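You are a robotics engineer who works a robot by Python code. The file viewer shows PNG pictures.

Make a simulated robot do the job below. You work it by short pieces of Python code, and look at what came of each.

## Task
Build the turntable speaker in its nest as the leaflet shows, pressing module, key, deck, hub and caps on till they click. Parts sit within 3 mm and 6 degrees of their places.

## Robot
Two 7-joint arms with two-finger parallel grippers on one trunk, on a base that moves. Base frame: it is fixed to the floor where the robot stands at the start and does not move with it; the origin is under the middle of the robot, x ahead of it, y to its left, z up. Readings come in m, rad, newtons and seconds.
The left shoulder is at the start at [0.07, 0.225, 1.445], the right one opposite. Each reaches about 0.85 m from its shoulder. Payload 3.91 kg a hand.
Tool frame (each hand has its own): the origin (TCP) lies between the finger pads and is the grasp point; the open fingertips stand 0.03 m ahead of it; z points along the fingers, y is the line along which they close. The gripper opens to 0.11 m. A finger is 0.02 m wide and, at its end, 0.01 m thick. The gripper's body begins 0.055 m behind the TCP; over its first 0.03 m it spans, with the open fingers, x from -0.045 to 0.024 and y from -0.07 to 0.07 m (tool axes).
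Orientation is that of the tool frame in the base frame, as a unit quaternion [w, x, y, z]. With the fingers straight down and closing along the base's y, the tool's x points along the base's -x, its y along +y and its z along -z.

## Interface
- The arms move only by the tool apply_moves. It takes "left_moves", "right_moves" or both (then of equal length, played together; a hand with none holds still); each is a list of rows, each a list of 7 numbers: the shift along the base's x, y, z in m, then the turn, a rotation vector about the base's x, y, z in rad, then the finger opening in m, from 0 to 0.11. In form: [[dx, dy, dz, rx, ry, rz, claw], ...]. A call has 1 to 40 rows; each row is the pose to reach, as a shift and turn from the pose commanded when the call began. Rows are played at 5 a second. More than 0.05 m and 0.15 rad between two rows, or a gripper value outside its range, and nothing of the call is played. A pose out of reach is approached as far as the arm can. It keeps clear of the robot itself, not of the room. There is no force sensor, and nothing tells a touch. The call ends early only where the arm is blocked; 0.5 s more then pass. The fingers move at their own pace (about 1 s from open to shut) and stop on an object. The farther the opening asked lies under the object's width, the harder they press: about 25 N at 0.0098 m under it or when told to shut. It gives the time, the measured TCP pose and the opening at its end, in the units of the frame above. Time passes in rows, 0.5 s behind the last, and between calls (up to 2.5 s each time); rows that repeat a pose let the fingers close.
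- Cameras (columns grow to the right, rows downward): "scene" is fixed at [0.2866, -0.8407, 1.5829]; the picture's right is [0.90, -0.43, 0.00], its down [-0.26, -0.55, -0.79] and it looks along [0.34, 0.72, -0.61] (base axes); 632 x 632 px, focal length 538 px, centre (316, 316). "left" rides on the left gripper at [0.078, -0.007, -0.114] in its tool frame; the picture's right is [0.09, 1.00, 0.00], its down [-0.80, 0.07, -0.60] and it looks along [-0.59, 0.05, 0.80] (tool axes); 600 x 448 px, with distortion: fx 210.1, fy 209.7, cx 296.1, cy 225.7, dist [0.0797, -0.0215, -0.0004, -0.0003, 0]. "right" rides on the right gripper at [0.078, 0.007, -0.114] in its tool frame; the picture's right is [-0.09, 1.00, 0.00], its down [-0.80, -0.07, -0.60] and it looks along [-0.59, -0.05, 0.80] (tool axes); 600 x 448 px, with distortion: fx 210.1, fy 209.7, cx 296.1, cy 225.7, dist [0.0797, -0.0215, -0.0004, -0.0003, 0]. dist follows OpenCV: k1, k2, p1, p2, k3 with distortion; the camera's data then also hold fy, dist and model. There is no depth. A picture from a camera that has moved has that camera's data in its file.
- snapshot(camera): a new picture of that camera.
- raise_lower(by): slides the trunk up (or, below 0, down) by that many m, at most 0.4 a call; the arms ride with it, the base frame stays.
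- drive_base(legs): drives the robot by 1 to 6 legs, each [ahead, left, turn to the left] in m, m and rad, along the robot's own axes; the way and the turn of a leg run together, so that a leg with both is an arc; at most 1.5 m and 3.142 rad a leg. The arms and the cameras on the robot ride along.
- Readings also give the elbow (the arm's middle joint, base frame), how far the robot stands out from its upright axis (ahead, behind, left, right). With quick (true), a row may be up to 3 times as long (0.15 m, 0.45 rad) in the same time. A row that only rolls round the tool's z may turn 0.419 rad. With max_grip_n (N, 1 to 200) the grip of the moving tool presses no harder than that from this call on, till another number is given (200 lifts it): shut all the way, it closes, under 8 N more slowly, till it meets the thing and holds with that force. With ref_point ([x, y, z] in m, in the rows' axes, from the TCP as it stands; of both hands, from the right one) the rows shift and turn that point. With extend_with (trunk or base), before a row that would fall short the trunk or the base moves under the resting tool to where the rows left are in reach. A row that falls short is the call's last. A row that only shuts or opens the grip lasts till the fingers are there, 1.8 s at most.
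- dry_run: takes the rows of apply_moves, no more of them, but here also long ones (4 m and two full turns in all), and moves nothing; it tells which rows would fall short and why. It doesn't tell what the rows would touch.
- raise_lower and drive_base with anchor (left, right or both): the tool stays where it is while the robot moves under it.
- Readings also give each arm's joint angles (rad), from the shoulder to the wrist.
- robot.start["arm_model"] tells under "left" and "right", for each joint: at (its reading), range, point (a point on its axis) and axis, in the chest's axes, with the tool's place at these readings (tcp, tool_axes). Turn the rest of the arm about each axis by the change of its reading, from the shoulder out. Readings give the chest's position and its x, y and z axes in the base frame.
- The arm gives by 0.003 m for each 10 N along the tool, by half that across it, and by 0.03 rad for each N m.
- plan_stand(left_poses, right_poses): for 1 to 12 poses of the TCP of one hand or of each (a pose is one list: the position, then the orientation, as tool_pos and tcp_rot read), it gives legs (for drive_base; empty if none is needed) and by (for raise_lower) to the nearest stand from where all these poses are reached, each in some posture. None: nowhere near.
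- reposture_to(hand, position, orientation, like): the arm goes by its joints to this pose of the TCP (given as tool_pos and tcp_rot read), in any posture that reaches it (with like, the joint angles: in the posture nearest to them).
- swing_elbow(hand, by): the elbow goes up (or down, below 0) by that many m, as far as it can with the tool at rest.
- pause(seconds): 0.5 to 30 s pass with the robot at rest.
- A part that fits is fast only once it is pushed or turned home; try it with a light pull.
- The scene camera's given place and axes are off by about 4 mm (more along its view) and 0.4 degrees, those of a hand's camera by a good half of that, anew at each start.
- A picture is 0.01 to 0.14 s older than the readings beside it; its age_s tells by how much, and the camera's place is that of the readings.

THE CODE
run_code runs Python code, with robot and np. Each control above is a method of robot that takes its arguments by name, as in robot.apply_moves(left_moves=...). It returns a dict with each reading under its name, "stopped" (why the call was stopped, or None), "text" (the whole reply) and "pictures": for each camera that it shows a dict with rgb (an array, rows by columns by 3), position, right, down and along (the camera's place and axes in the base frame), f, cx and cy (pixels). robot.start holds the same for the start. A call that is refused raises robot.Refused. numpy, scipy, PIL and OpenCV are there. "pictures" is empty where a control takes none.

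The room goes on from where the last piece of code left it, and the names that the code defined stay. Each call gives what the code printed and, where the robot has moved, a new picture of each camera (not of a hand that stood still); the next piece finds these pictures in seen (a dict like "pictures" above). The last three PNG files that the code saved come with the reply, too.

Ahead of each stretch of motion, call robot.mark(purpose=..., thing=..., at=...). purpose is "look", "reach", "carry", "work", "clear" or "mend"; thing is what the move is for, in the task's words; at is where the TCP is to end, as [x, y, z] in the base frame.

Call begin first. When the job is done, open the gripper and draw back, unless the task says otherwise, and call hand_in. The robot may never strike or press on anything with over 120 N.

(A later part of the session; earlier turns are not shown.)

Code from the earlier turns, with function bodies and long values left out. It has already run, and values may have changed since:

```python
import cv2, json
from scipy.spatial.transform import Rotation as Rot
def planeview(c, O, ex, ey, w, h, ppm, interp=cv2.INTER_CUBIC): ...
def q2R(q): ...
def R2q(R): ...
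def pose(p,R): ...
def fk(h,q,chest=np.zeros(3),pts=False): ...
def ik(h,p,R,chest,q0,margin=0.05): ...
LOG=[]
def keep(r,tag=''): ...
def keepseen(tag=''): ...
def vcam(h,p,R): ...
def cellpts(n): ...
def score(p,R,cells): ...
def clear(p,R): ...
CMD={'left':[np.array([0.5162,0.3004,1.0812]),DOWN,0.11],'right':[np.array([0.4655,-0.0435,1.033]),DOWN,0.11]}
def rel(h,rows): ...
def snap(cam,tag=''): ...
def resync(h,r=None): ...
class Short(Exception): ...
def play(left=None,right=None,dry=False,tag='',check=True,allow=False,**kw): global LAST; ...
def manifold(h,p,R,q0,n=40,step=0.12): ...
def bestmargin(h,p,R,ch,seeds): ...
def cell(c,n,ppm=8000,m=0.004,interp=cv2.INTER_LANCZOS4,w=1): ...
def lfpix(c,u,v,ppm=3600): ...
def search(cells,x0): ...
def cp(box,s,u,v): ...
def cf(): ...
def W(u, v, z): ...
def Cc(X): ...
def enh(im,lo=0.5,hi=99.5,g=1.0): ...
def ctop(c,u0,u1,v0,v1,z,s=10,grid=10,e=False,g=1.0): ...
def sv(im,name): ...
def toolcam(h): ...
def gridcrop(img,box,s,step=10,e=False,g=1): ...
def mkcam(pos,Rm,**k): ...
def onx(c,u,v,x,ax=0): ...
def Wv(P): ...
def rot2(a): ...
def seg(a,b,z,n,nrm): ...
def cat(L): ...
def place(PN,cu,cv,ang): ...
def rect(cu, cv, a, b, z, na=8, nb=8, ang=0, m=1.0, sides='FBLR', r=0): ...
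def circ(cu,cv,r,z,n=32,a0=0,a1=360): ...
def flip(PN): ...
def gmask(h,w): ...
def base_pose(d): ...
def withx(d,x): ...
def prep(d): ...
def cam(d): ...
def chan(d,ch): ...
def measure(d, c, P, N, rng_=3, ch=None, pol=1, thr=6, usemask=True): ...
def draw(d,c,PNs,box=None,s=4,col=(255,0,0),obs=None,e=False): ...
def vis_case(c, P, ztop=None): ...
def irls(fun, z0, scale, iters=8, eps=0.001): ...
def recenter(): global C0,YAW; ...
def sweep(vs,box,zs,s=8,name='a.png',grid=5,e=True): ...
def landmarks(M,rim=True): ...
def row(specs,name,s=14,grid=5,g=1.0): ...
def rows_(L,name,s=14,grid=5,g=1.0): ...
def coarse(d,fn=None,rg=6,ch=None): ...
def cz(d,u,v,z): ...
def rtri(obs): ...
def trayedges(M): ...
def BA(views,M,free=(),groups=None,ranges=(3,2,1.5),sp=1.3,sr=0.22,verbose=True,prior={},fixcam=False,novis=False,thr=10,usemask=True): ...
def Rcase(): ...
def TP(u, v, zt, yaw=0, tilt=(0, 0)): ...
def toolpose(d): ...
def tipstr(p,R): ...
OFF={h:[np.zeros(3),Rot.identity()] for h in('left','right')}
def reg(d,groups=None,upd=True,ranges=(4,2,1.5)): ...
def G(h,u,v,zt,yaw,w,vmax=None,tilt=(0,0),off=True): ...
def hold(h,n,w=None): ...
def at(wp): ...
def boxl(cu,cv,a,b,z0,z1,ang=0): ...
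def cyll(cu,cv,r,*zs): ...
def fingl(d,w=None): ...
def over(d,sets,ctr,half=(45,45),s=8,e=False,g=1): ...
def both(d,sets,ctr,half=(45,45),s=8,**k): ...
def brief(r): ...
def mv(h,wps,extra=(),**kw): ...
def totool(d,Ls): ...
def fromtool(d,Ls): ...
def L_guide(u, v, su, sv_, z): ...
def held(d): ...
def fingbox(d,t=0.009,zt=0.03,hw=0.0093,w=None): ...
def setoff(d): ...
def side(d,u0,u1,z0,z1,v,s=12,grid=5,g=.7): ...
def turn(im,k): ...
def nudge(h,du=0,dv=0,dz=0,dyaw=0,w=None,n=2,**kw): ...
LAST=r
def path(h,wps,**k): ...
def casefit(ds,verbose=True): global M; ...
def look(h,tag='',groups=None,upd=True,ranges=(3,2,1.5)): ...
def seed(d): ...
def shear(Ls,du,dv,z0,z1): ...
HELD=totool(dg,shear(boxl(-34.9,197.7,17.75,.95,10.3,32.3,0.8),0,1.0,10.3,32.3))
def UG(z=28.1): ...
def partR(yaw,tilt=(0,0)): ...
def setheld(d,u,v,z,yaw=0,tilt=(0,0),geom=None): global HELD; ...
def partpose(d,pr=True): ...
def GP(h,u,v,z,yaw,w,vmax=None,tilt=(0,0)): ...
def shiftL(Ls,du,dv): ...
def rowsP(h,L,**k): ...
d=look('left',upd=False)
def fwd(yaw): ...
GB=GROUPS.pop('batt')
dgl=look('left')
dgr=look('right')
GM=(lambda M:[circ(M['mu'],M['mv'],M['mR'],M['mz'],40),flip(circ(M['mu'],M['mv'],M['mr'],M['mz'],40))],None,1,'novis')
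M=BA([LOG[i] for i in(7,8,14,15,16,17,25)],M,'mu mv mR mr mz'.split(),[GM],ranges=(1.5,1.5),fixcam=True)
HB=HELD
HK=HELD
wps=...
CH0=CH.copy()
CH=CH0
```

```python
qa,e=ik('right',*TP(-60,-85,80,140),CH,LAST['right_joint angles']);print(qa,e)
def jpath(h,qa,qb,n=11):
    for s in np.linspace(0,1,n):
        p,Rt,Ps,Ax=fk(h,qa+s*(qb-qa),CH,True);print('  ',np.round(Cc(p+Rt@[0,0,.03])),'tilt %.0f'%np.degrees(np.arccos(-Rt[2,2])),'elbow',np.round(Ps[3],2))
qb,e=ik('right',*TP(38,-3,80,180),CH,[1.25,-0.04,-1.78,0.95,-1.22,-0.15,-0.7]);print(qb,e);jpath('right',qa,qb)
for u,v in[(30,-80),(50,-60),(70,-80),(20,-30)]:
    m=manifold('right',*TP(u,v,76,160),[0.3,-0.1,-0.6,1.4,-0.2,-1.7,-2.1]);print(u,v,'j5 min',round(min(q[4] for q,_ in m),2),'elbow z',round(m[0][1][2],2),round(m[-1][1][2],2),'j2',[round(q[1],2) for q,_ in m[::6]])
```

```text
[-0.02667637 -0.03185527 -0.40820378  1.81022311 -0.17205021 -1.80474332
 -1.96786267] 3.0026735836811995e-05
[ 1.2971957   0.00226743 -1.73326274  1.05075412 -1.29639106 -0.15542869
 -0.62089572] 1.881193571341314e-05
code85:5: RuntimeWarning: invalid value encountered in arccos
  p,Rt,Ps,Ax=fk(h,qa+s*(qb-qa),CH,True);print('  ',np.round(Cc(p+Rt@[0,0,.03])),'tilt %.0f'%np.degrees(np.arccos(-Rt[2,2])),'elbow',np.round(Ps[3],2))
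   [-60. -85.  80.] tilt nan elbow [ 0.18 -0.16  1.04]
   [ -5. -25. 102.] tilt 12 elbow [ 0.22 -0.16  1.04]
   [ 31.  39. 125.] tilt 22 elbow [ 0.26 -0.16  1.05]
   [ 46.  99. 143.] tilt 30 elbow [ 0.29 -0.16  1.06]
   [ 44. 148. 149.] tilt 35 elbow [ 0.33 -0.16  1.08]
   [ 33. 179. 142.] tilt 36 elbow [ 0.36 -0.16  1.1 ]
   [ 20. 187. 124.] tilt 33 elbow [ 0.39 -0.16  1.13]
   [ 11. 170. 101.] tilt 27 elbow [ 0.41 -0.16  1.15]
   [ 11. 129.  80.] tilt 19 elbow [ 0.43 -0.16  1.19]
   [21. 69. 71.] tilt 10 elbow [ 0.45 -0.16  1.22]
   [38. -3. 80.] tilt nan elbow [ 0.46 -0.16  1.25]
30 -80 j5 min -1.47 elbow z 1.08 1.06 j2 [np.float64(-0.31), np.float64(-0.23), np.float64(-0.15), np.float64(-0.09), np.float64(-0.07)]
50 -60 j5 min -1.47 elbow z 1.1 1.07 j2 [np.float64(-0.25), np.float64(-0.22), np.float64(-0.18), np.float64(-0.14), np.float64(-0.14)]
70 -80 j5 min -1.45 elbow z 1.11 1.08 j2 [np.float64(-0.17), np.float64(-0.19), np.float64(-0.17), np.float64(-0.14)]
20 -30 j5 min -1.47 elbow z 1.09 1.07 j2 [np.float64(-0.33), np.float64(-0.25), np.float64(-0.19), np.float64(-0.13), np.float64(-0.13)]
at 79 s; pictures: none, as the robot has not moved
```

```python
def simq(h,rows,q0=None):
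    q=np.array(LAST[h+'_joint angles'] if q0 is None else q0);out=[]
    for p,R,w in rows:
        q,e=ik(h,p,R,CH,q,0.0);out.append(q)
    return out
import re
def probe(h,wps,**k):
    rows=path(h,wps,**k);r=robot.dry_run(**{h+'_moves':rel(h,rows)[:40]})['text'];m=re.search(r'row (\d+): ([^;]*)',r);qs=simq(h,rows)
    if m:
        i=int(m.group(1))-1;print('fail',m.group(2),tipstr(*rows[i][:2]),np.round(qs[i],2))
    else: print('ok',np.round(qs[-1],2))
up=G('right',-72,-90,76,134,0,20)
for yaw in(100,134,180):
    for u in(-30,16,40):
        print(yaw,u,end=' ');probe('right',[up,G('right',u,-70,76,yaw,0,30),G('right',u,40,76,yaw,0,8)],blend=0.2)
```

```text
100 -30 fail the arm would meet the robot's body tip [-30.49  32.11  77.49] yaw 100.14 tilt(u,v) -0.06 -0.08 [ 0.21 -0.15 -0.72  1.5   0.16 -1.75 -1.28]
100 16 fail the arm would meet the robot's body tip [ 15.51 -13.97  77.49] yaw 100.14 tilt(u,v) -0.06 -0.08 [ 0.27 -0.15 -0.57  1.42  0.15 -1.74 -1.4 ]
100 40 fail the arm would meet the robot's body tip [ 39.51 -44.69  77.49] yaw 100.14 tilt(u,v) -0.06 -0.08 [ 0.31 -0.15 -0.48  1.38  0.13 -1.73 -1.47]
134 -30 fail the arm would meet the robot's body tip [-30.49  37.54  77.49] yaw 134.14 tilt(u,v) -0.06 -0.08 [ 0.2  -0.17 -0.67  1.49 -0.06 -1.75 -1.7 ]
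134 16 fail the arm would meet the robot's body tip [15.51 -7.12 77.49] yaw 134.14 tilt(u,v) -0.06 -0.08 [ 0.27 -0.17 -0.52  1.41 -0.08 -1.73 -1.82]
134 40 fail the arm would meet the robot's body tip [ 39.51 -37.72  77.49] yaw 134.14 tilt(u,v) -0.06 -0.08 [ 0.31 -0.17 -0.43  1.37 -0.1  -1.72 -1.88]
180 -30 fail the arm would meet the robot's body tip [-30.49  31.86  77.49] yaw -179.86 tilt(u,v) -0.06 -0.08 [ 0.18 -0.2  -0.57  1.49 -0.36 -1.76 -2.29]
180 16 fail the arm would meet the robot's body tip [ 15.51 -15.5   77.49] yaw -179.86 tilt(u,v) -0.06 -0.08 [ 0.26 -0.19 -0.42  1.41 -0.39 -1.74 -2.4 ]
180 40 fail the arm would meet the robot's body tip [ 39.51 -39.34  77.49] yaw -179.86 tilt(u,v) -0.06 -0.08 [ 0.32 -0.19 -0.35  1.35 -0.41 -1.73 -2.45]
at 79 s; pictures: scene
```

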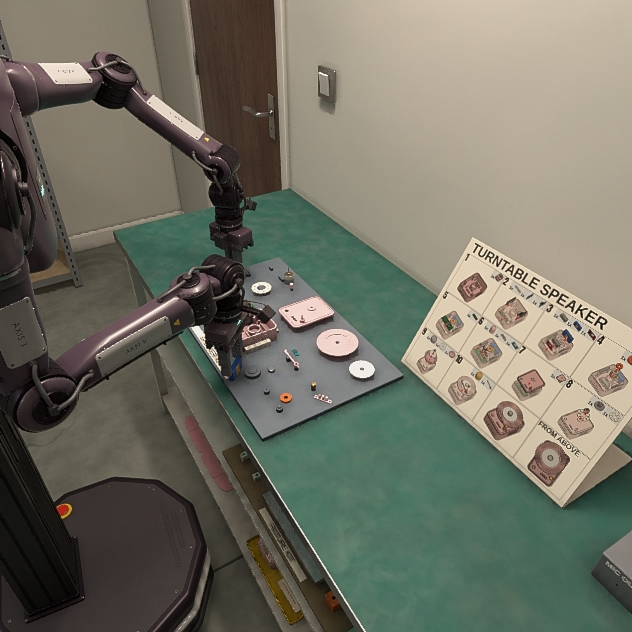

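```python
wr=[GP('right',-75,-96.3,24,43.5,0,12),GP('right',-60,-88,54,52,0,22),GP('right',36,-60,57,90,0,30)]
wl=[GP('left',82.5,256.7,24,20.7,0,12),GP('left',70,235,46,32,0,22),GP('left',10,150,56,90,0,30)]
rr=path('right',wr,blend=.45);ll=path('left',wl,blend=.45)
robot.mark(purpose="carry",thing="battery and weight block",at=at(GP('right',36,0,57,90,0)))
r0=play(left=ll,right=rr)
r=robot.drive_base(legs=[[0,0.06,0]]);LAST=r;print(r['stopped'],r0['robot x, y, heading'],r['robot x, y, heading'])
a,b=np.array(r0['robot x, y, heading']),np.array(r['robot x, y, heading'])
Rz=Rot.from_euler('z',b[2]-a[2])
for h in CMD: CMD[h]=[Rz.apply(CMD[h][0]-[a[0],a[1],0])+[b[0],b[1],0],Rz*CMD[h][1],CMD[h][2]]
print(brief(r));CH=np.array(r['chest position'])
HELD=HB;d=look('right',ranges=(5,3,2,1.5));casefit([d]);partpose(d)
PB=boxl(45.3,-0.5,6.8,24.5,26.1,26.1)
sv(both(d,[held(d),PB],(40,0,55),(50,35),7,e=True,g=.8),'a.png')
```

```text
12 rows t=82.1 stopped=None
 left err mm [-1.9 -1.3 -0.2] deg [-0.   0.3 -0.2] w 13.2 q [ 1.38  0.7  -1.88  1.66 -1.14 -0.19  1.05]
 right err mm [ 0.   0.6 -0. ] deg [-0.3  0.  -0.3] w 47.2 q [ 0.26 -0.14 -0.38  1.47 -0.15 -1.76 -2.69]
None [0.1009, 0.047, -0.001] [0.0995, 0.1094, -0.0]
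t=83.7 stopped=None
 left err mm [ 0.2 -2.3 -0.7] deg [-0.2  0.3  0.1] w 13.2 q [ 1.38  0.69 -1.88  1.66 -1.15 -0.19  1.06]
 right err mm [ 1.5 -0.2 -0.1] deg [-0.4  0.  -0.4] w 47.2 q [ 0.26 -0.14 -0.39  1.47 -0.15 -1.76 -2.69]
53 right [-0.01 -0.68 -1.94  0.25 -0.07 -0.02] n 293 inl 268 med 0.14
  true tip [35.07  1.51 77.22] yaw 179.97 tilt(u,v) -0.11 0.27 sd [0.2  0.14 0.1 ]
  cmd  tip [34.45  0.69 79.82] yaw -179.68 tilt(u,v) -0.01 0.43 w 47.2
case at -0.21 -0.44 -0.16 deg
  part at [41.11  1.   55.91] yaw 89.85 tilt [-0.15 -0.23]
held centre [41.06  1.04 68.46] min [ 35.5  -22.71  55.83] max [46.63 24.79 81.1 ]
at 84 s; pictures: scene, right, left, a.png
```

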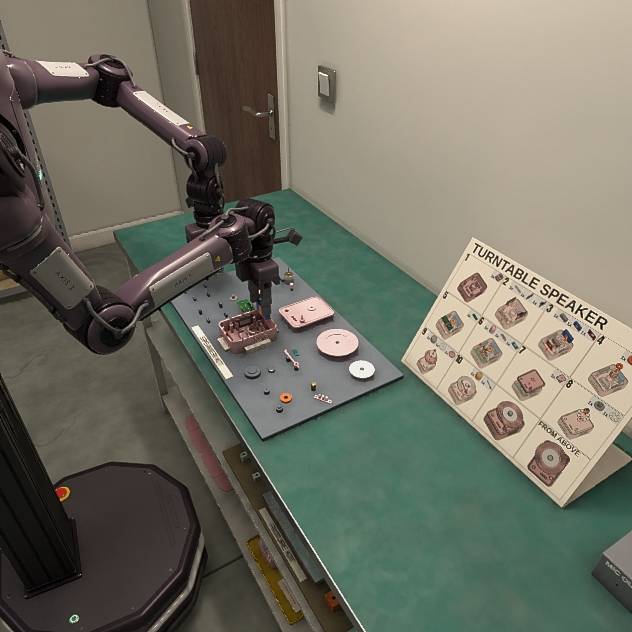

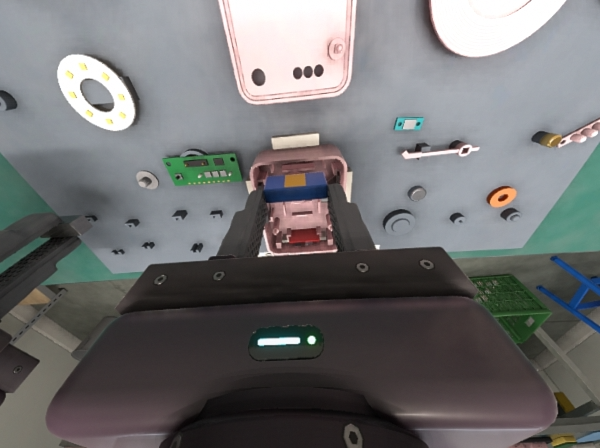

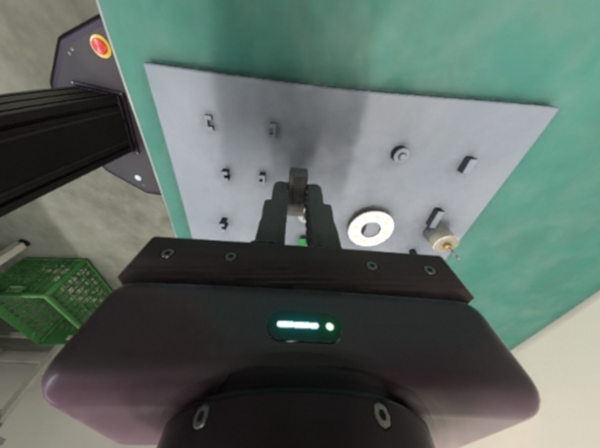

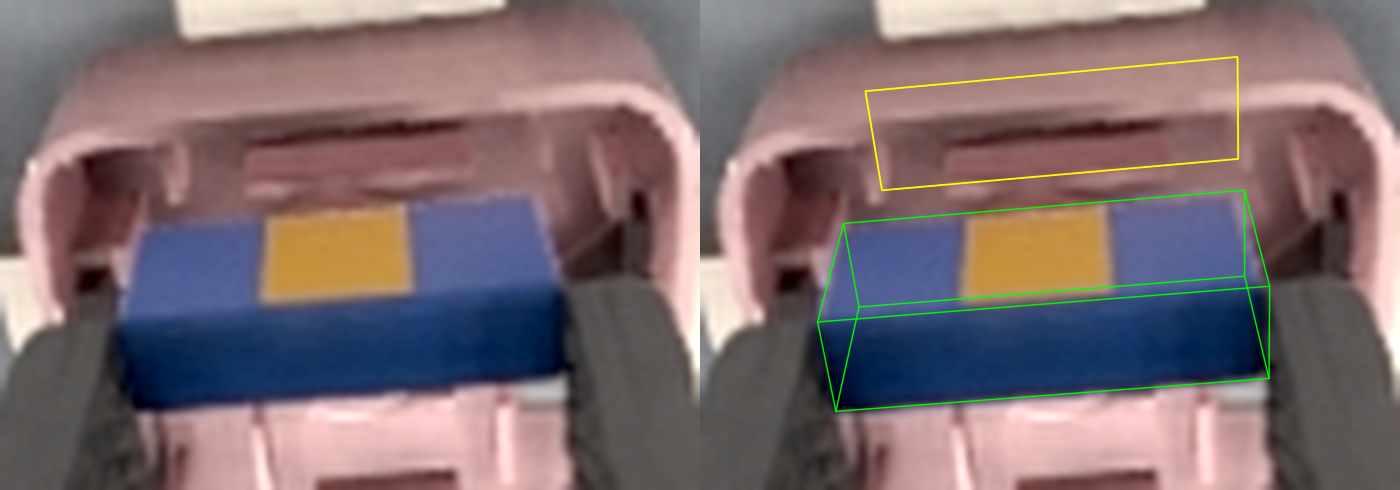

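```python
wps=[GP('right',44.6,-0.4,49,90,0,8),GP('right',45.3,-0.45,29,90,0,8)]
robot.mark(purpose="carry",thing="battery",at=at(wps[-1]))
mv('right',wps,blend=0.3)
d=look('right');casefit([d]);partpose(d)
sv(both(d,[held(d),PB],(45,0,38),(50,35),7,e=True,g=.8),'a.png')
```

```text
5 rows t=85.2 stopped=None
 left err mm [-0.9 -3.3  0.5] deg [-0.1  0.2 -0. ] w 13.2 q [ 1.38  0.69 -1.88  1.66 -1.15 -0.19  1.06]
 right err mm [ 1.7 -1.4 -0.7] deg [-0.4 -0.2 -0.5] w 47.2 q [ 0.26 -0.13 -0.39  1.39 -0.16 -1.69 -2.68]
54 right [ 1.02 -1.9  -2.04  0.21 -0.08 -0.06] n 257 inl 244 med 0.13
  true tip [39.52 -1.4  50.13] yaw 179.93 tilt(u,v) -0.02 0.27 sd [0.15 0.12 0.08]
  cmd  tip [38.74 -0.85 52.93] yaw -179.53 tilt(u,v) 0.14 0.67 w 47.2
case at 0.06 0.20 0.38 deg
  part at [45.55 -1.87 28.82] yaw 89.81 tilt [-0.07 -0.24]
held centre [45.5  -1.85 41.37] min [ 39.92 -25.59  28.77] max [51.08 21.88 53.97]
at 85 s; pictures: scene, right, a.png
```

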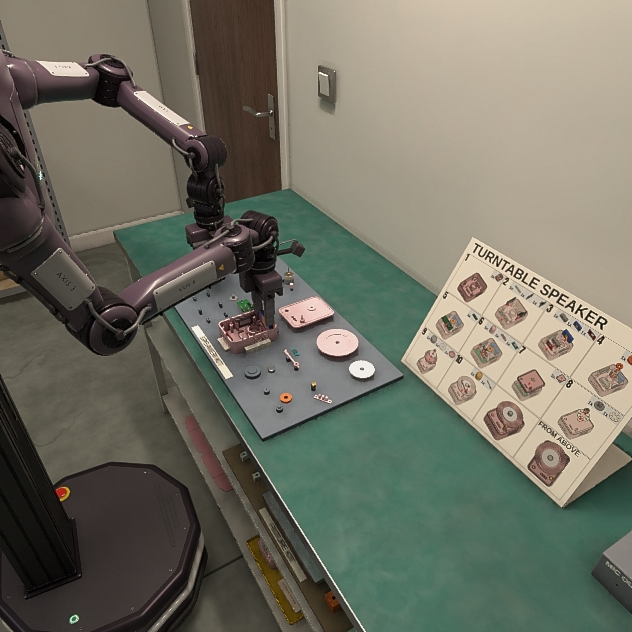

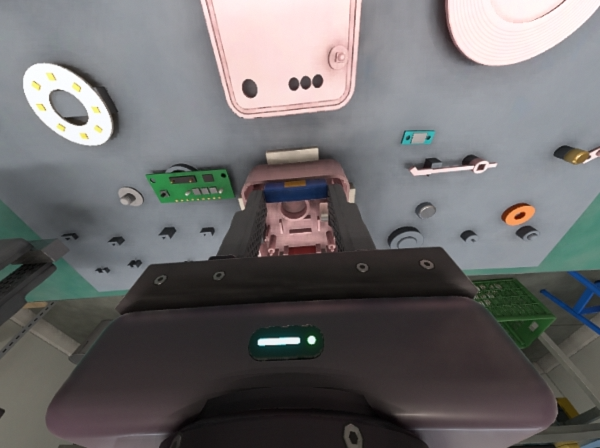

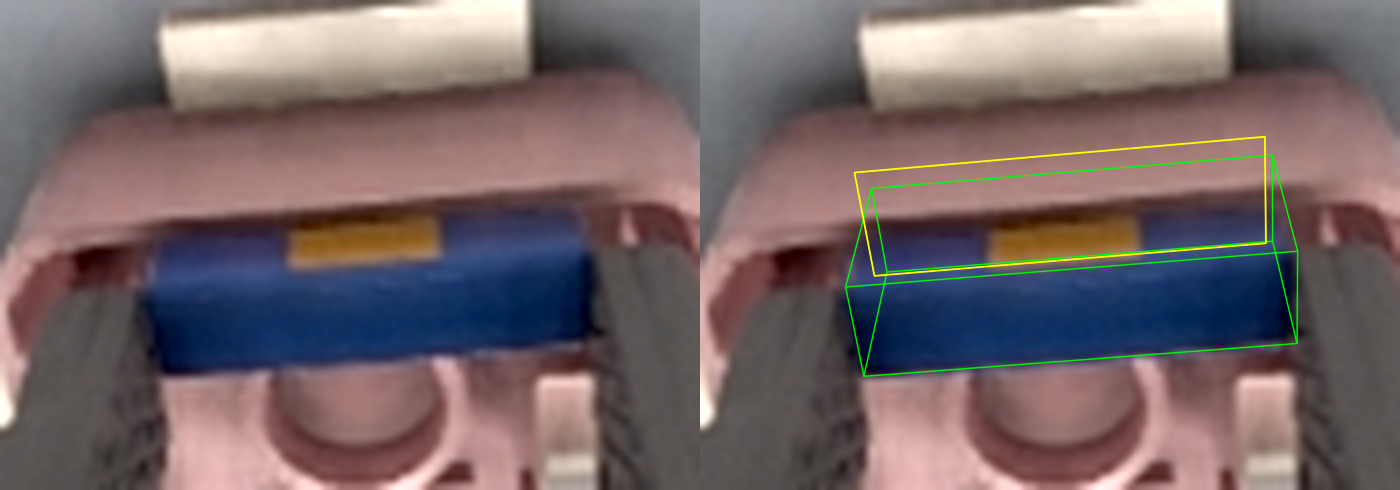

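```python
rows=rowsP('right',[(45.4,-0.45,z,90,0) for z in(28.3,27,24.5,21,18,15.2)])
robot.mark(purpose="carry",thing="battery",at=at(rows[-1]))
play(right=rows)
d=look('right');partpose(d)
sv(both(d,[held(d),PB],(45,0,38),(50,35),7,e=True,g=.8),'a.png')
```

```text
6 rows t=87.2 stopped=None
 left err mm [-0.8 -3.3  0.5] deg [-0.1  0.2 -0. ] w 13.2 q [ 1.38  0.69 -1.88  1.66 -1.15 -0.19  1.06]
 right err mm [ 2.4 -1.4  1.1] deg [-0.2 -0.  -0.3] w 47.2 q [ 0.27 -0.13 -0.38  1.35 -0.16 -1.66 -2.68]
55 right [-0.6  -1.39 -1.7   0.28 -0.13 -0.08] n 248 inl 223 med 0.14
  true tip [39.14 -0.53 36.7 ] yaw -179.59 tilt(u,v) 0.17 0.71 sd [0.14 0.12 0.08]
  cmd  tip [38.68  0.53 39.33] yaw -179.34 tilt(u,v) 0.21 0.91 w 47.2
  part at [45.01 -0.88 15.35] yaw 90.29 tilt [0.12 0.2 ]
held centre [45.06 -0.91 27.9 ] min [ 39.44 -24.66  15.28] max [50.67 22.84 40.52]
at 87 s; pictures: scene, right, a.png
```

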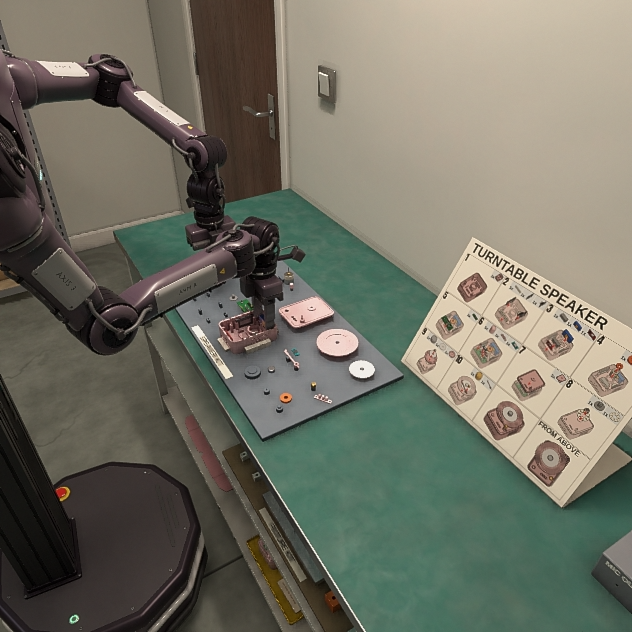

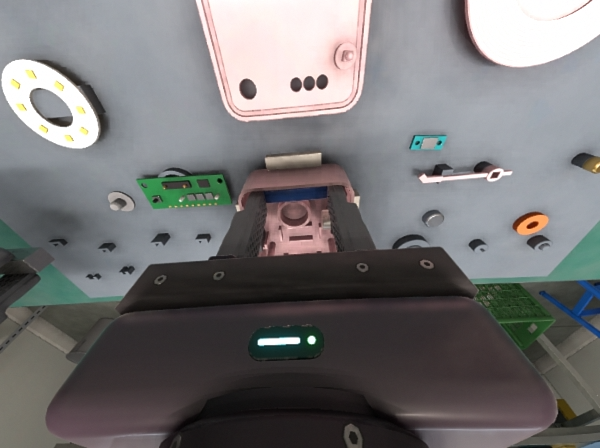

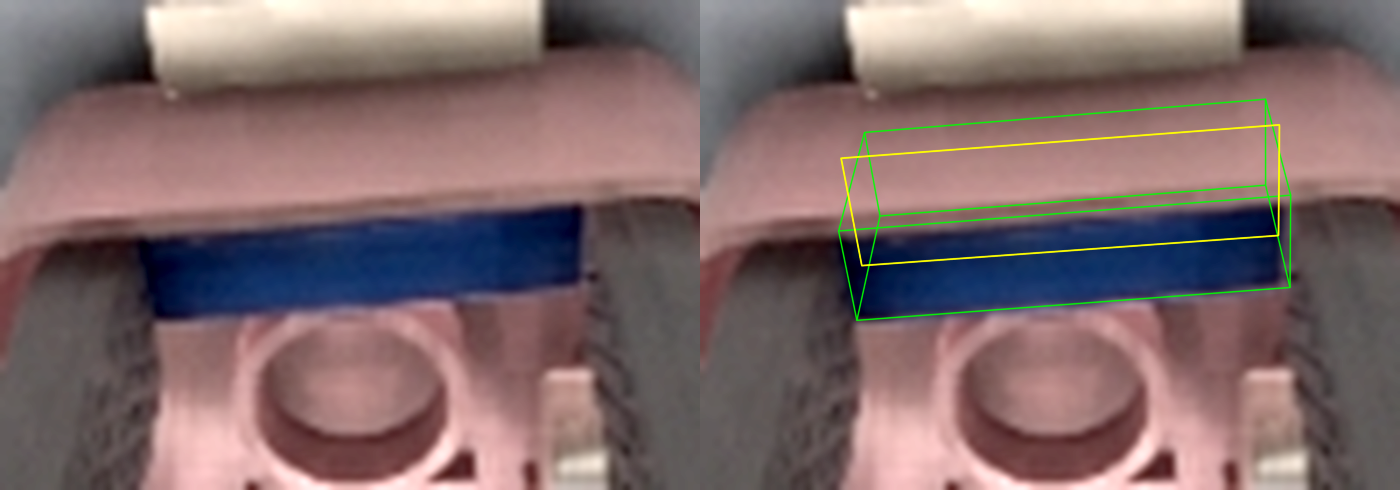

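```python
HELD=HK;dl=look('left',ranges=(5,3,2,1.5));partpose(dl)
sv(both(dl,[held(dl)],tuple(partpose(dl,False)[0]),(40,35),8,e=True),'b.png')
robot.mark(purpose="clear",thing="battery",at=at(CMD['right']))
play(right=hold('right',1,50.4))
wr=[G('right',39.1,-0.5,60,180,50.4,12),G('right',30,-40,66,172,48,35),G('right',-16,-195,50,136,36,40),G('right',M['ou'],M['ov'],38,130,34,20),G('right',M['ou'],M['ov'],23,130,34,10)]
wl=[GP('left',-8,20,56,90,0,30),GP('left',-11.5,-0.4,50,90,0,14),GP('left',-11.2,-0.4,23.5,90,0,10)]
rr=path('right',wr,blend=.4);ll=hold('left',4)+path('left',wl,blend=.4)
for k in range(max(len(ll),len(rr))): print(np.round(Cc(ll[min(k,len(ll)-1)][0])[1]-Cc(rr[min(k,len(rr)-1)][0])[1]),end=' ')
robot.mark(purpose="carry",thing="weight block",at=at(wl[-1]))
play(left=ll,right=rr)
dl=look('left');casefit([dl]);partpose(dl);dr=look('right')
PK=boxl(-10.7,-0.45,7.65,18.6,19.6,19.6)
sv(both(dl,[held(dl),PK],(-10,0,28),(40,40),9,e=True,g=.7),'a.png')
```

```text
56 left [-0.44 -0.73 -1.44 -0.1   0.16 -0.05] n 138 inl 135 med 0.10
  true tip [ 16.33 209.99  66.52] yaw -89.89 tilt(u,v) 0.01 0.25 sd [0.43 0.44 0.28]
  cmd  tip [ 16.99 214.4   68.42] yaw -89.68 tilt(u,v) 0.00 -0.28 w 13.2
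  part at [ 16.46 209.88  56.61] yaw 90.13 tilt [-0.21  0.43]
held centre [ 16.51 209.9   63.21] min [  9.62 192.27  56.49] max [ 23.39 227.54  69.92]
1 rows t=88.2 stopped=None
 left err mm [-0.8 -3.1  0.5] deg [-0.1  0.2 -0. ] w 13.2 q [ 1.38  0.69 -1.88  1.66 -1.15 -0.19  1.06]
 right err mm [ 1.3 -0.8  0.4] deg [-0.2 -0.1 -0.4] w 50.3 q [ 0.27 -0.13 -0.38  1.35 -0.16 -1.66 -2.68]
214.0 214.0 229.0 261.0 279.0 282.0 285.0 286.0 283.0 269.0 243.0 226.0 218.0 217.0 217.0 217.0 16 rows t=92.4 stopped=None
 left err mm [-0.7 -2.9  0.2] deg [0.1 0.2 0.1] w 13.2 q [ 1.25  0.06 -1.84  1.24 -1.2  -0.23  1.29]
 right err mm [ 0.4 -0.7  1.1] deg [-0.2  0.1 -0.6] w 34.3 q [ 0.01  0.    0.04  1.64  0.01 -1.66 -2.41]
57 left [ 0.03  0.11 -1.51  0.02  0.26 -0.11] n 319 inl 282 med 0.16
  true tip [-12.68   1.5   33.34] yaw -89.87 tilt(u,v) 0.59 -0.34 sd [0.13 0.21 0.1 ]
  cmd  tip [-10.74   4.08  35.31] yaw -89.81 tilt(u,v) 0.21 -0.71 w 13.2
case at -0.36 -0.27 0.38 deg
  part at [-12.38   1.52  23.55] yaw 90.17 tilt [ 0.28 -0.11]
58 right [ 0.46  0.95 -1.86  0.1  -0.11  0.07] n 200 inl 192 med 0.14
  true tip [ -19.07 -211.93   23.27] yaw 129.76 tilt(u,v) 0.02 0.13 sd [0.32 0.08 0.13]
  cmd  tip [ -20.54 -213.05   25.63] yaw 130.25 tilt(u,v) 0.05 0.19 w 34.3
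held centre [-12.39   1.48  30.15] min [-19.25 -16.17  23.45] max [-5.52 19.14 36.84]
at 92 s; pictures: scene, right, left, b.png, a.png
```

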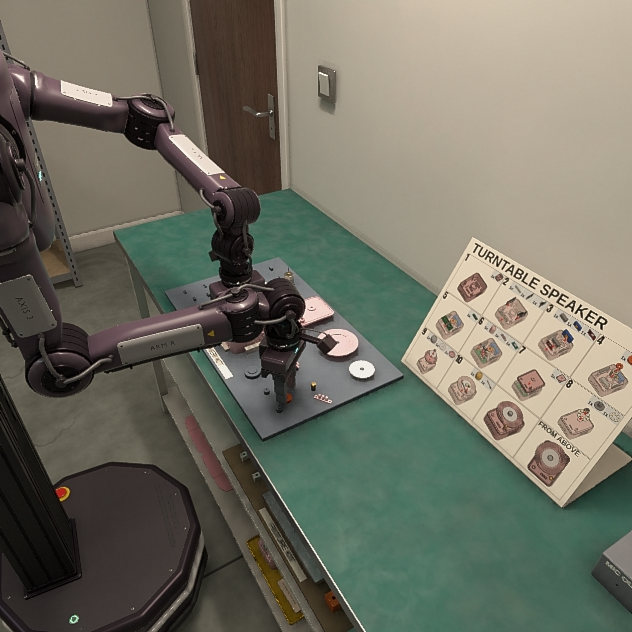

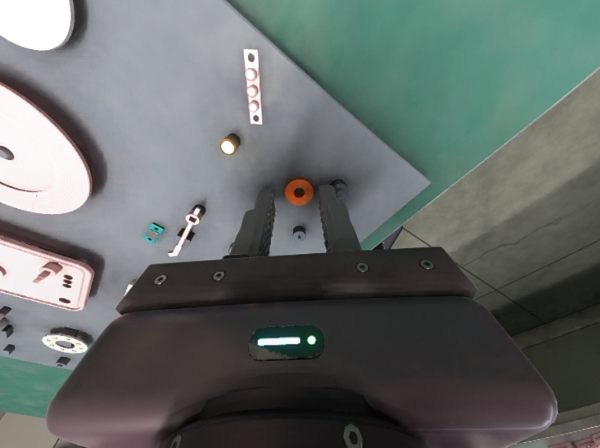

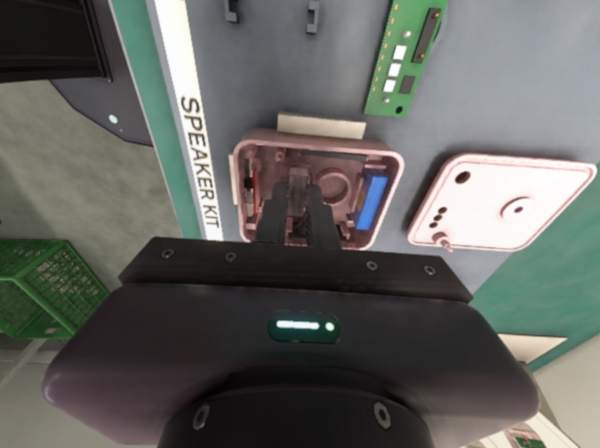

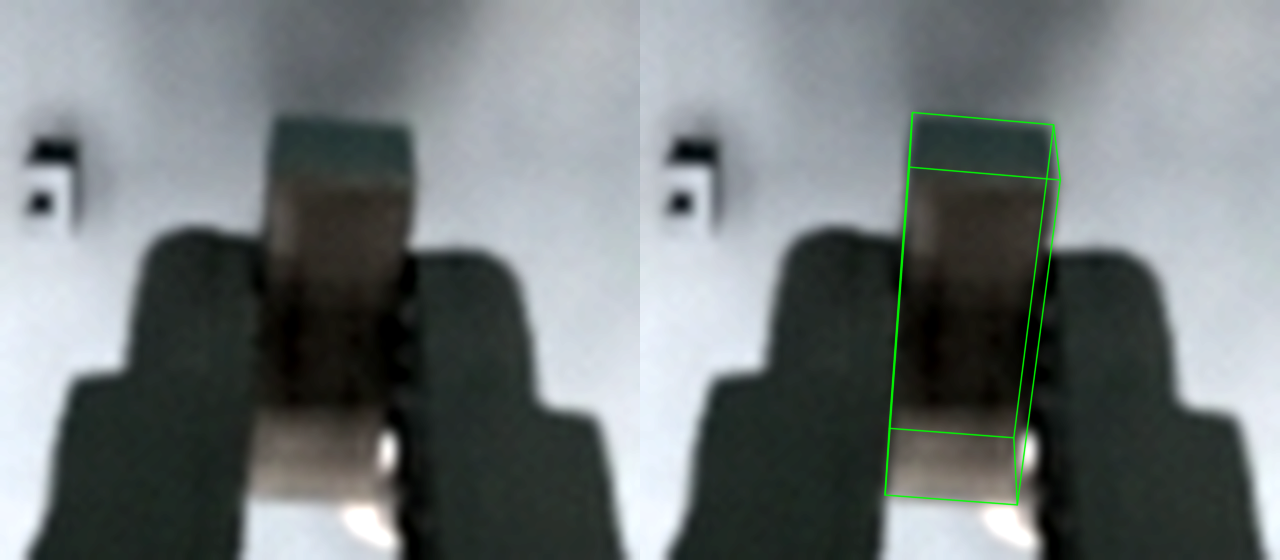

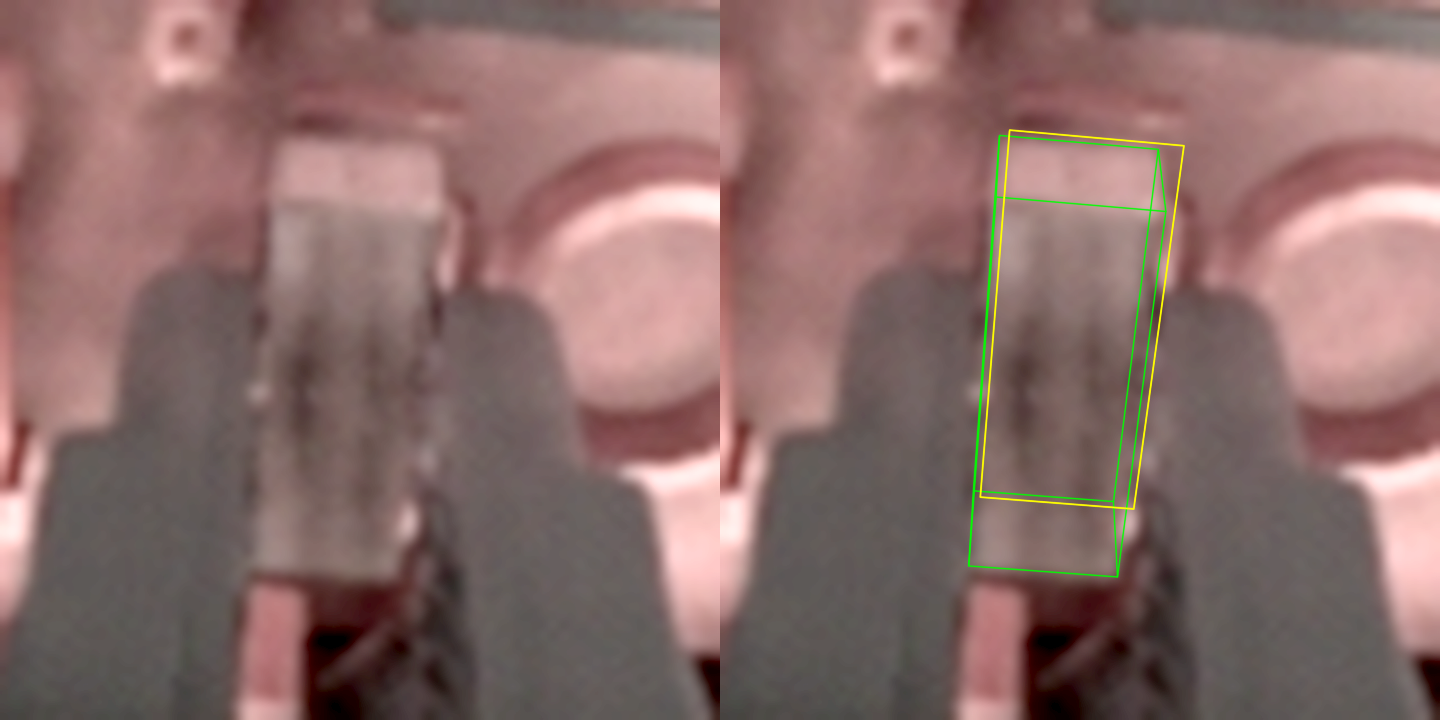

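```python
rows=rowsP('left',[(-10.55,-0.4,z,90,0) for z in(22.8,21.5,19.3,17.0)])
robot.mark(purpose="carry",thing="weight block",at=at(rows[-1]))
play(left=rows)
dl=look('left');partpose(dl)
sv(both(dl,[held(dl),PK],(-10,0,24),(40,40),9,e=True,g=.7),'a.png')
```

```text
4 rows t=93.5 stopped=None
 left err mm [-0.7 -4.3  3.7] deg [0.2 0.3 0.3] w 13.2 q [ 1.24  0.04 -1.84  1.21 -1.19 -0.22  1.27]
 right err mm [ 0.7 -0.3  0.8] deg [-0.2  0.1 -0.6] w 34.3 q [ 0.01  0.    0.04  1.64  0.01 -1.66 -2.42]
59 left [-0.86  0.09 -1.68  0.06  0.16  0.06] n 314 inl 274 med 0.16
  true tip [-9.88 -0.77 29.31] yaw -89.82 tilt(u,v) 0.23 -0.04 sd [0.13 0.2  0.1 ]
  cmd  tip [-8.81  2.26 28.88] yaw -89.97 tilt(u,v) -0.16 -0.55 w 13.2
  part at [-9.71 -0.84 19.39] yaw 90.20 tilt [0.02 0.15]
held centre [-9.69 -0.84 25.99] min [-16.57 -18.47  19.37] max [-2.81 16.78 32.62]
at 94 s; pictures: scene, left, a.png
```

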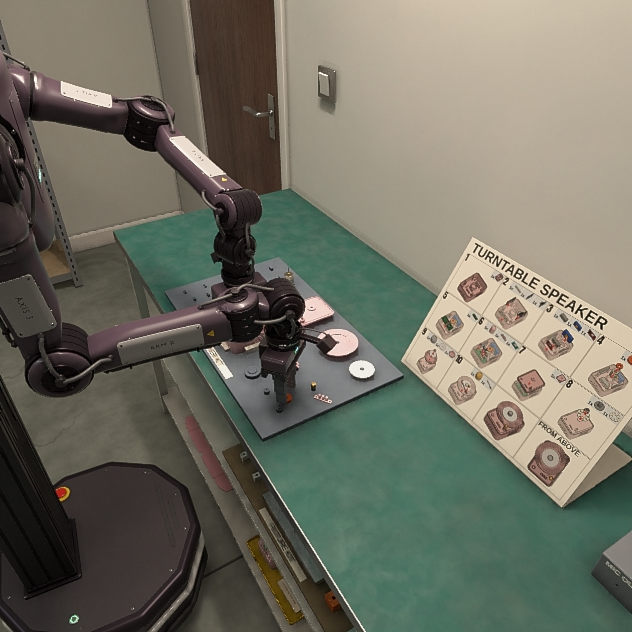

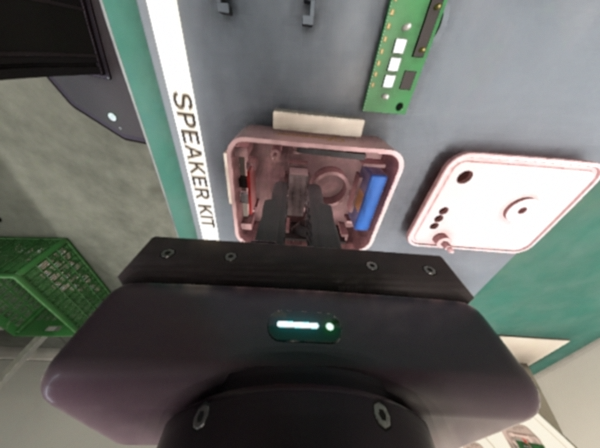

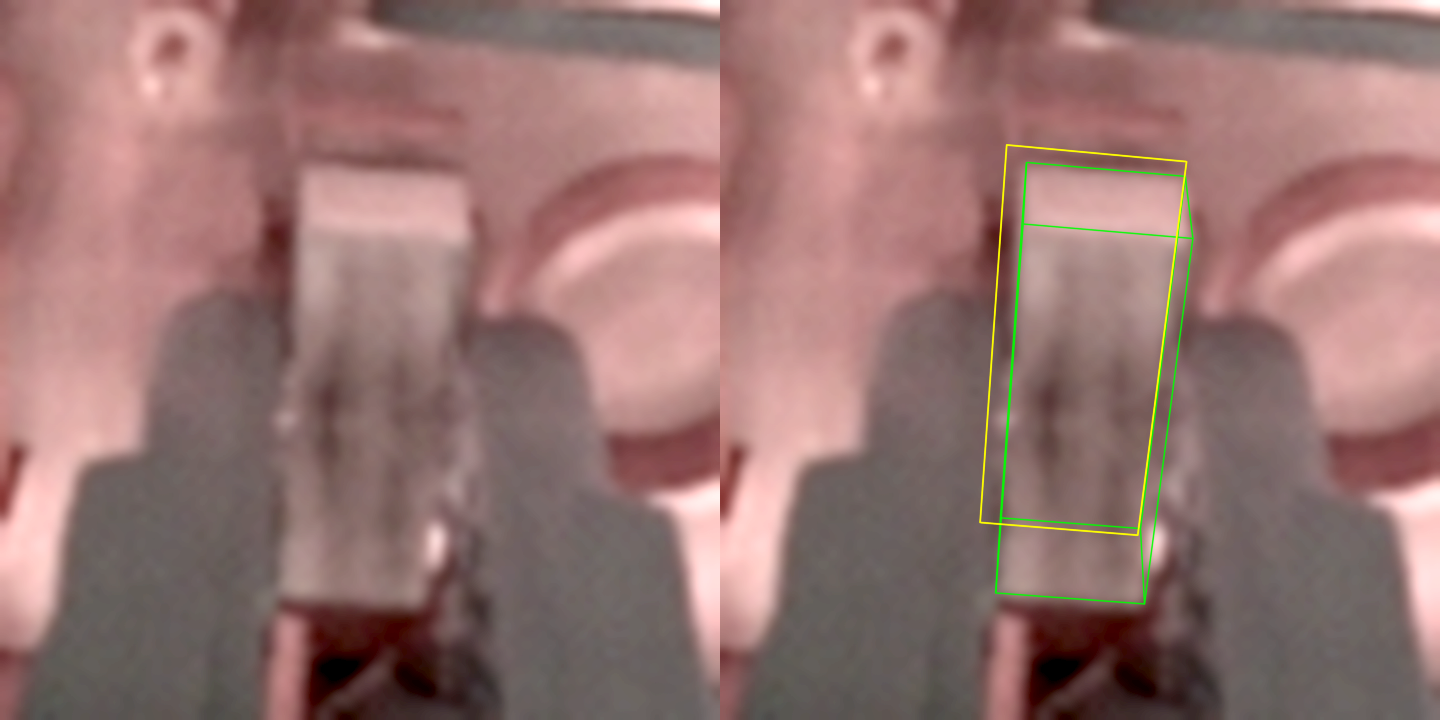

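```python
def useoff(h,o): OFF[h][0]=Rcase().apply(o)/1000
useoff('left',[-1.0,-3.0,-1.9])
rows=rowsP('left',[(-10.55,-0.4,z,90,0) for z in(20.9,19.6,18.3,17.0)])
robot.mark(purpose="mend",thing="weight block",at=at(rows[-1]))
play(left=rows)
dl=look('left');partpose(dl)
sv(both(dl,[held(dl),PK],(-10,0,24),(40,40),9,e=True,g=.7),'a.png')
```

```text
4 rows t=94.6 stopped=None
 left err mm [-1.2 -4.6  0.2] deg [-0.   0.1  0.1] w 13.2 q [ 1.24  0.05 -1.84  1.22 -1.18 -0.23  1.27]
 right err mm [ 1.2 -0.3  0.3] deg [-0.2  0.1 -0.6] w 34.3 q [ 0.01  0.    0.04  1.64  0.01 -1.66 -2.41]
60 left [-0.88  0.14 -3.6   0.1   0.18  0.01] n 308 inl 268 med 0.16
  true tip [-10.84  -0.59  27.25] yaw -90.30 tilt(u,v) 0.01 -0.50 sd [0.13 0.19 0.1 ]
  cmd  tip [-9.75  2.67 28.81] yaw -90.17 tilt(u,v) -0.18 -0.70 w 13.2
  part at [-10.58  -0.7   17.34] yaw 89.72 tilt [-0.21 -0.31]
held centre [-10.62  -0.68  23.94] min [-17.54 -18.33  17.24] max [-3.7  16.98 30.64]
at 95 s; pictures: scene, a.png
```

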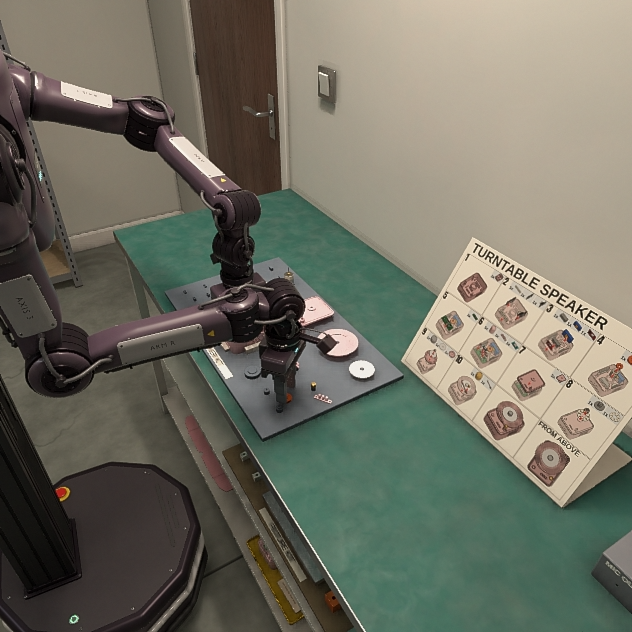

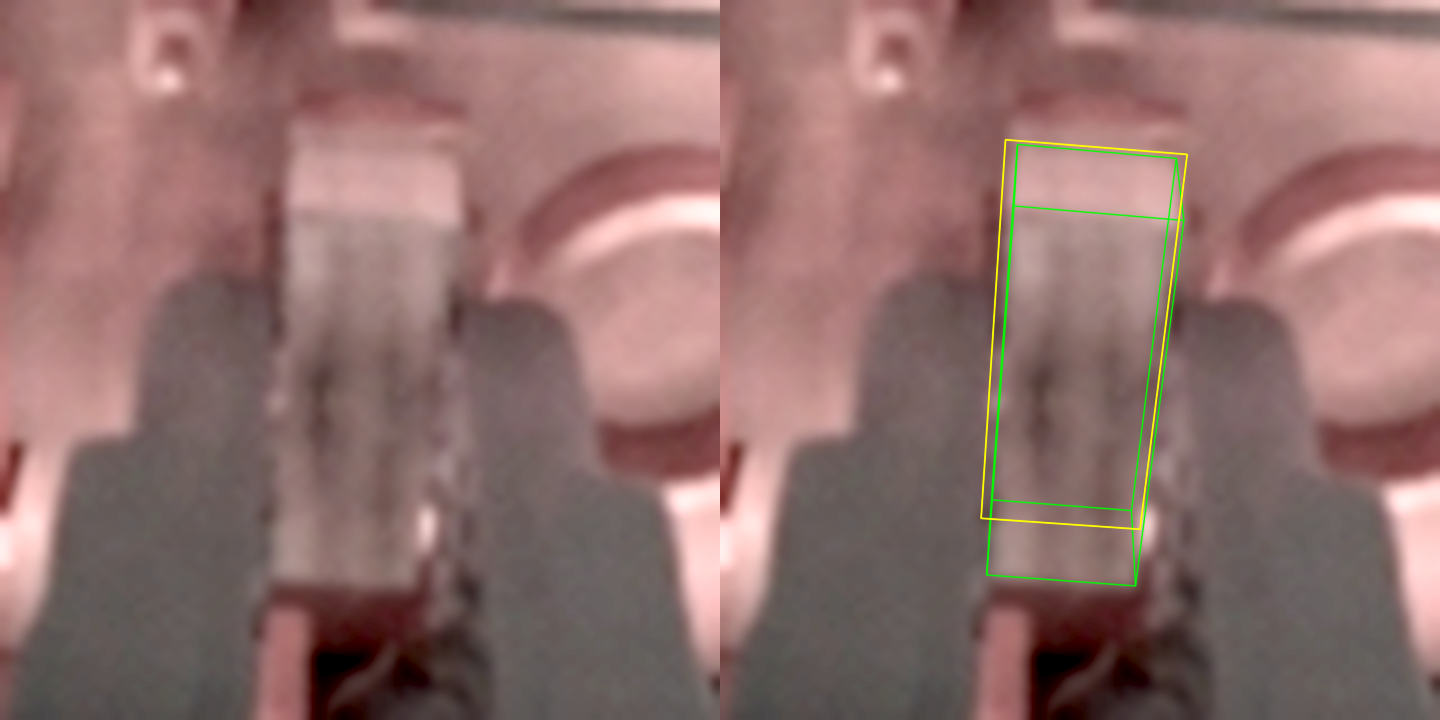

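```python
robot.mark(purpose="clear",thing="weight block",at=at(CMD['left']))
play(left=hold('left',1,18))
dl=look('left',upd=False)
sv(both(dl,[boxl(-10.6,-0.6,6.8,17.6,14.3,27.5),PK],(-10,0,24),(40,30),9,e=True,g=.7),'a.png')
def vview(d,u,v,z0,z1,hw,s=10,grid=5,g=.9):
    # view on the upright plane through (u,v) that faces the camera
    c=cam(d);cp_=Cc(c['position']);n=np.array([u-cp_[0],v-cp_[1]]);n/=np.linalg.norm(n);r=np.array([n[1],-n[0]])
    ex_=Rcase().apply([r[0],r[1],0]);im=enh(planeview(c,W(u-r[0]*hw,v-r[1]*hw,z1),ex_,[0,0,-1],2*hw/1000,(z1-z0)/1000,s*1000,cv2.INTER_LANCZOS4),g=g).copy()
    for z in np.arange(np.ceil(z0/grid)*grid,z1,grid):
        cv2.putText(im,'%g'%z,(1,int((z1-z)*s)+4),0,.4,(0,255,255),1)
        for a in np.arange(-(hw//grid)*grid,hw,grid): cv2.drawMarker(im,(int((a+hw)*s),int((z1-z)*s)),(0,255,255),0,5,1)
    print(d['i'],'right dir',np.round(r,2),'slope %.2f'%((cp_[2]-(z0+z1)/2)/np.linalg.norm(cp_[:2]-[u,v])))
    return im
sv(np.hstack([gridcrop(LOG[49]['rgb'],(480,90,590,180),7,10),gridcrop(LOG[44]['rgb'],(470,220,570,310),7,10)]),'b.png')
sv(np.hstack([gridcrop(LOG[7]['rgb'],(500,255,575,320),9,10),gridcrop(LOG[16]['rgb'],(515,295,590,360),9,10)]),'c.png')
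```

```text
1 rows t=95.5 stopped=None
 left err mm [-0.7 -3.8 -0.5] deg [0.1 0.1 0.2] w 18.4 q [ 1.23  0.05 -1.84  1.22 -1.18 -0.23  1.27]
 right err mm [ 1.  -0.4  0.4] deg [-0.2  0.1 -0.6] w 34.3 q [ 0.01  0.    0.04  1.64  0.01 -1.66 -2.41]
61 left [-1.51 -0.23 -1.41  0.03  0.27  0.06] n 309 inl 278 med 0.09
  true tip [-10.88  -1.04  26.45] yaw -90.31 tilt(u,v) 0.06 -0.44 sd [0.13 0.18 0.09]
  cmd  tip [-9.75  2.67 28.81] yaw -90.17 tilt(u,v) -0.18 -0.70 w 18.4
at 96 s; pictures: scene, left, a.png, b.png, c.png
```

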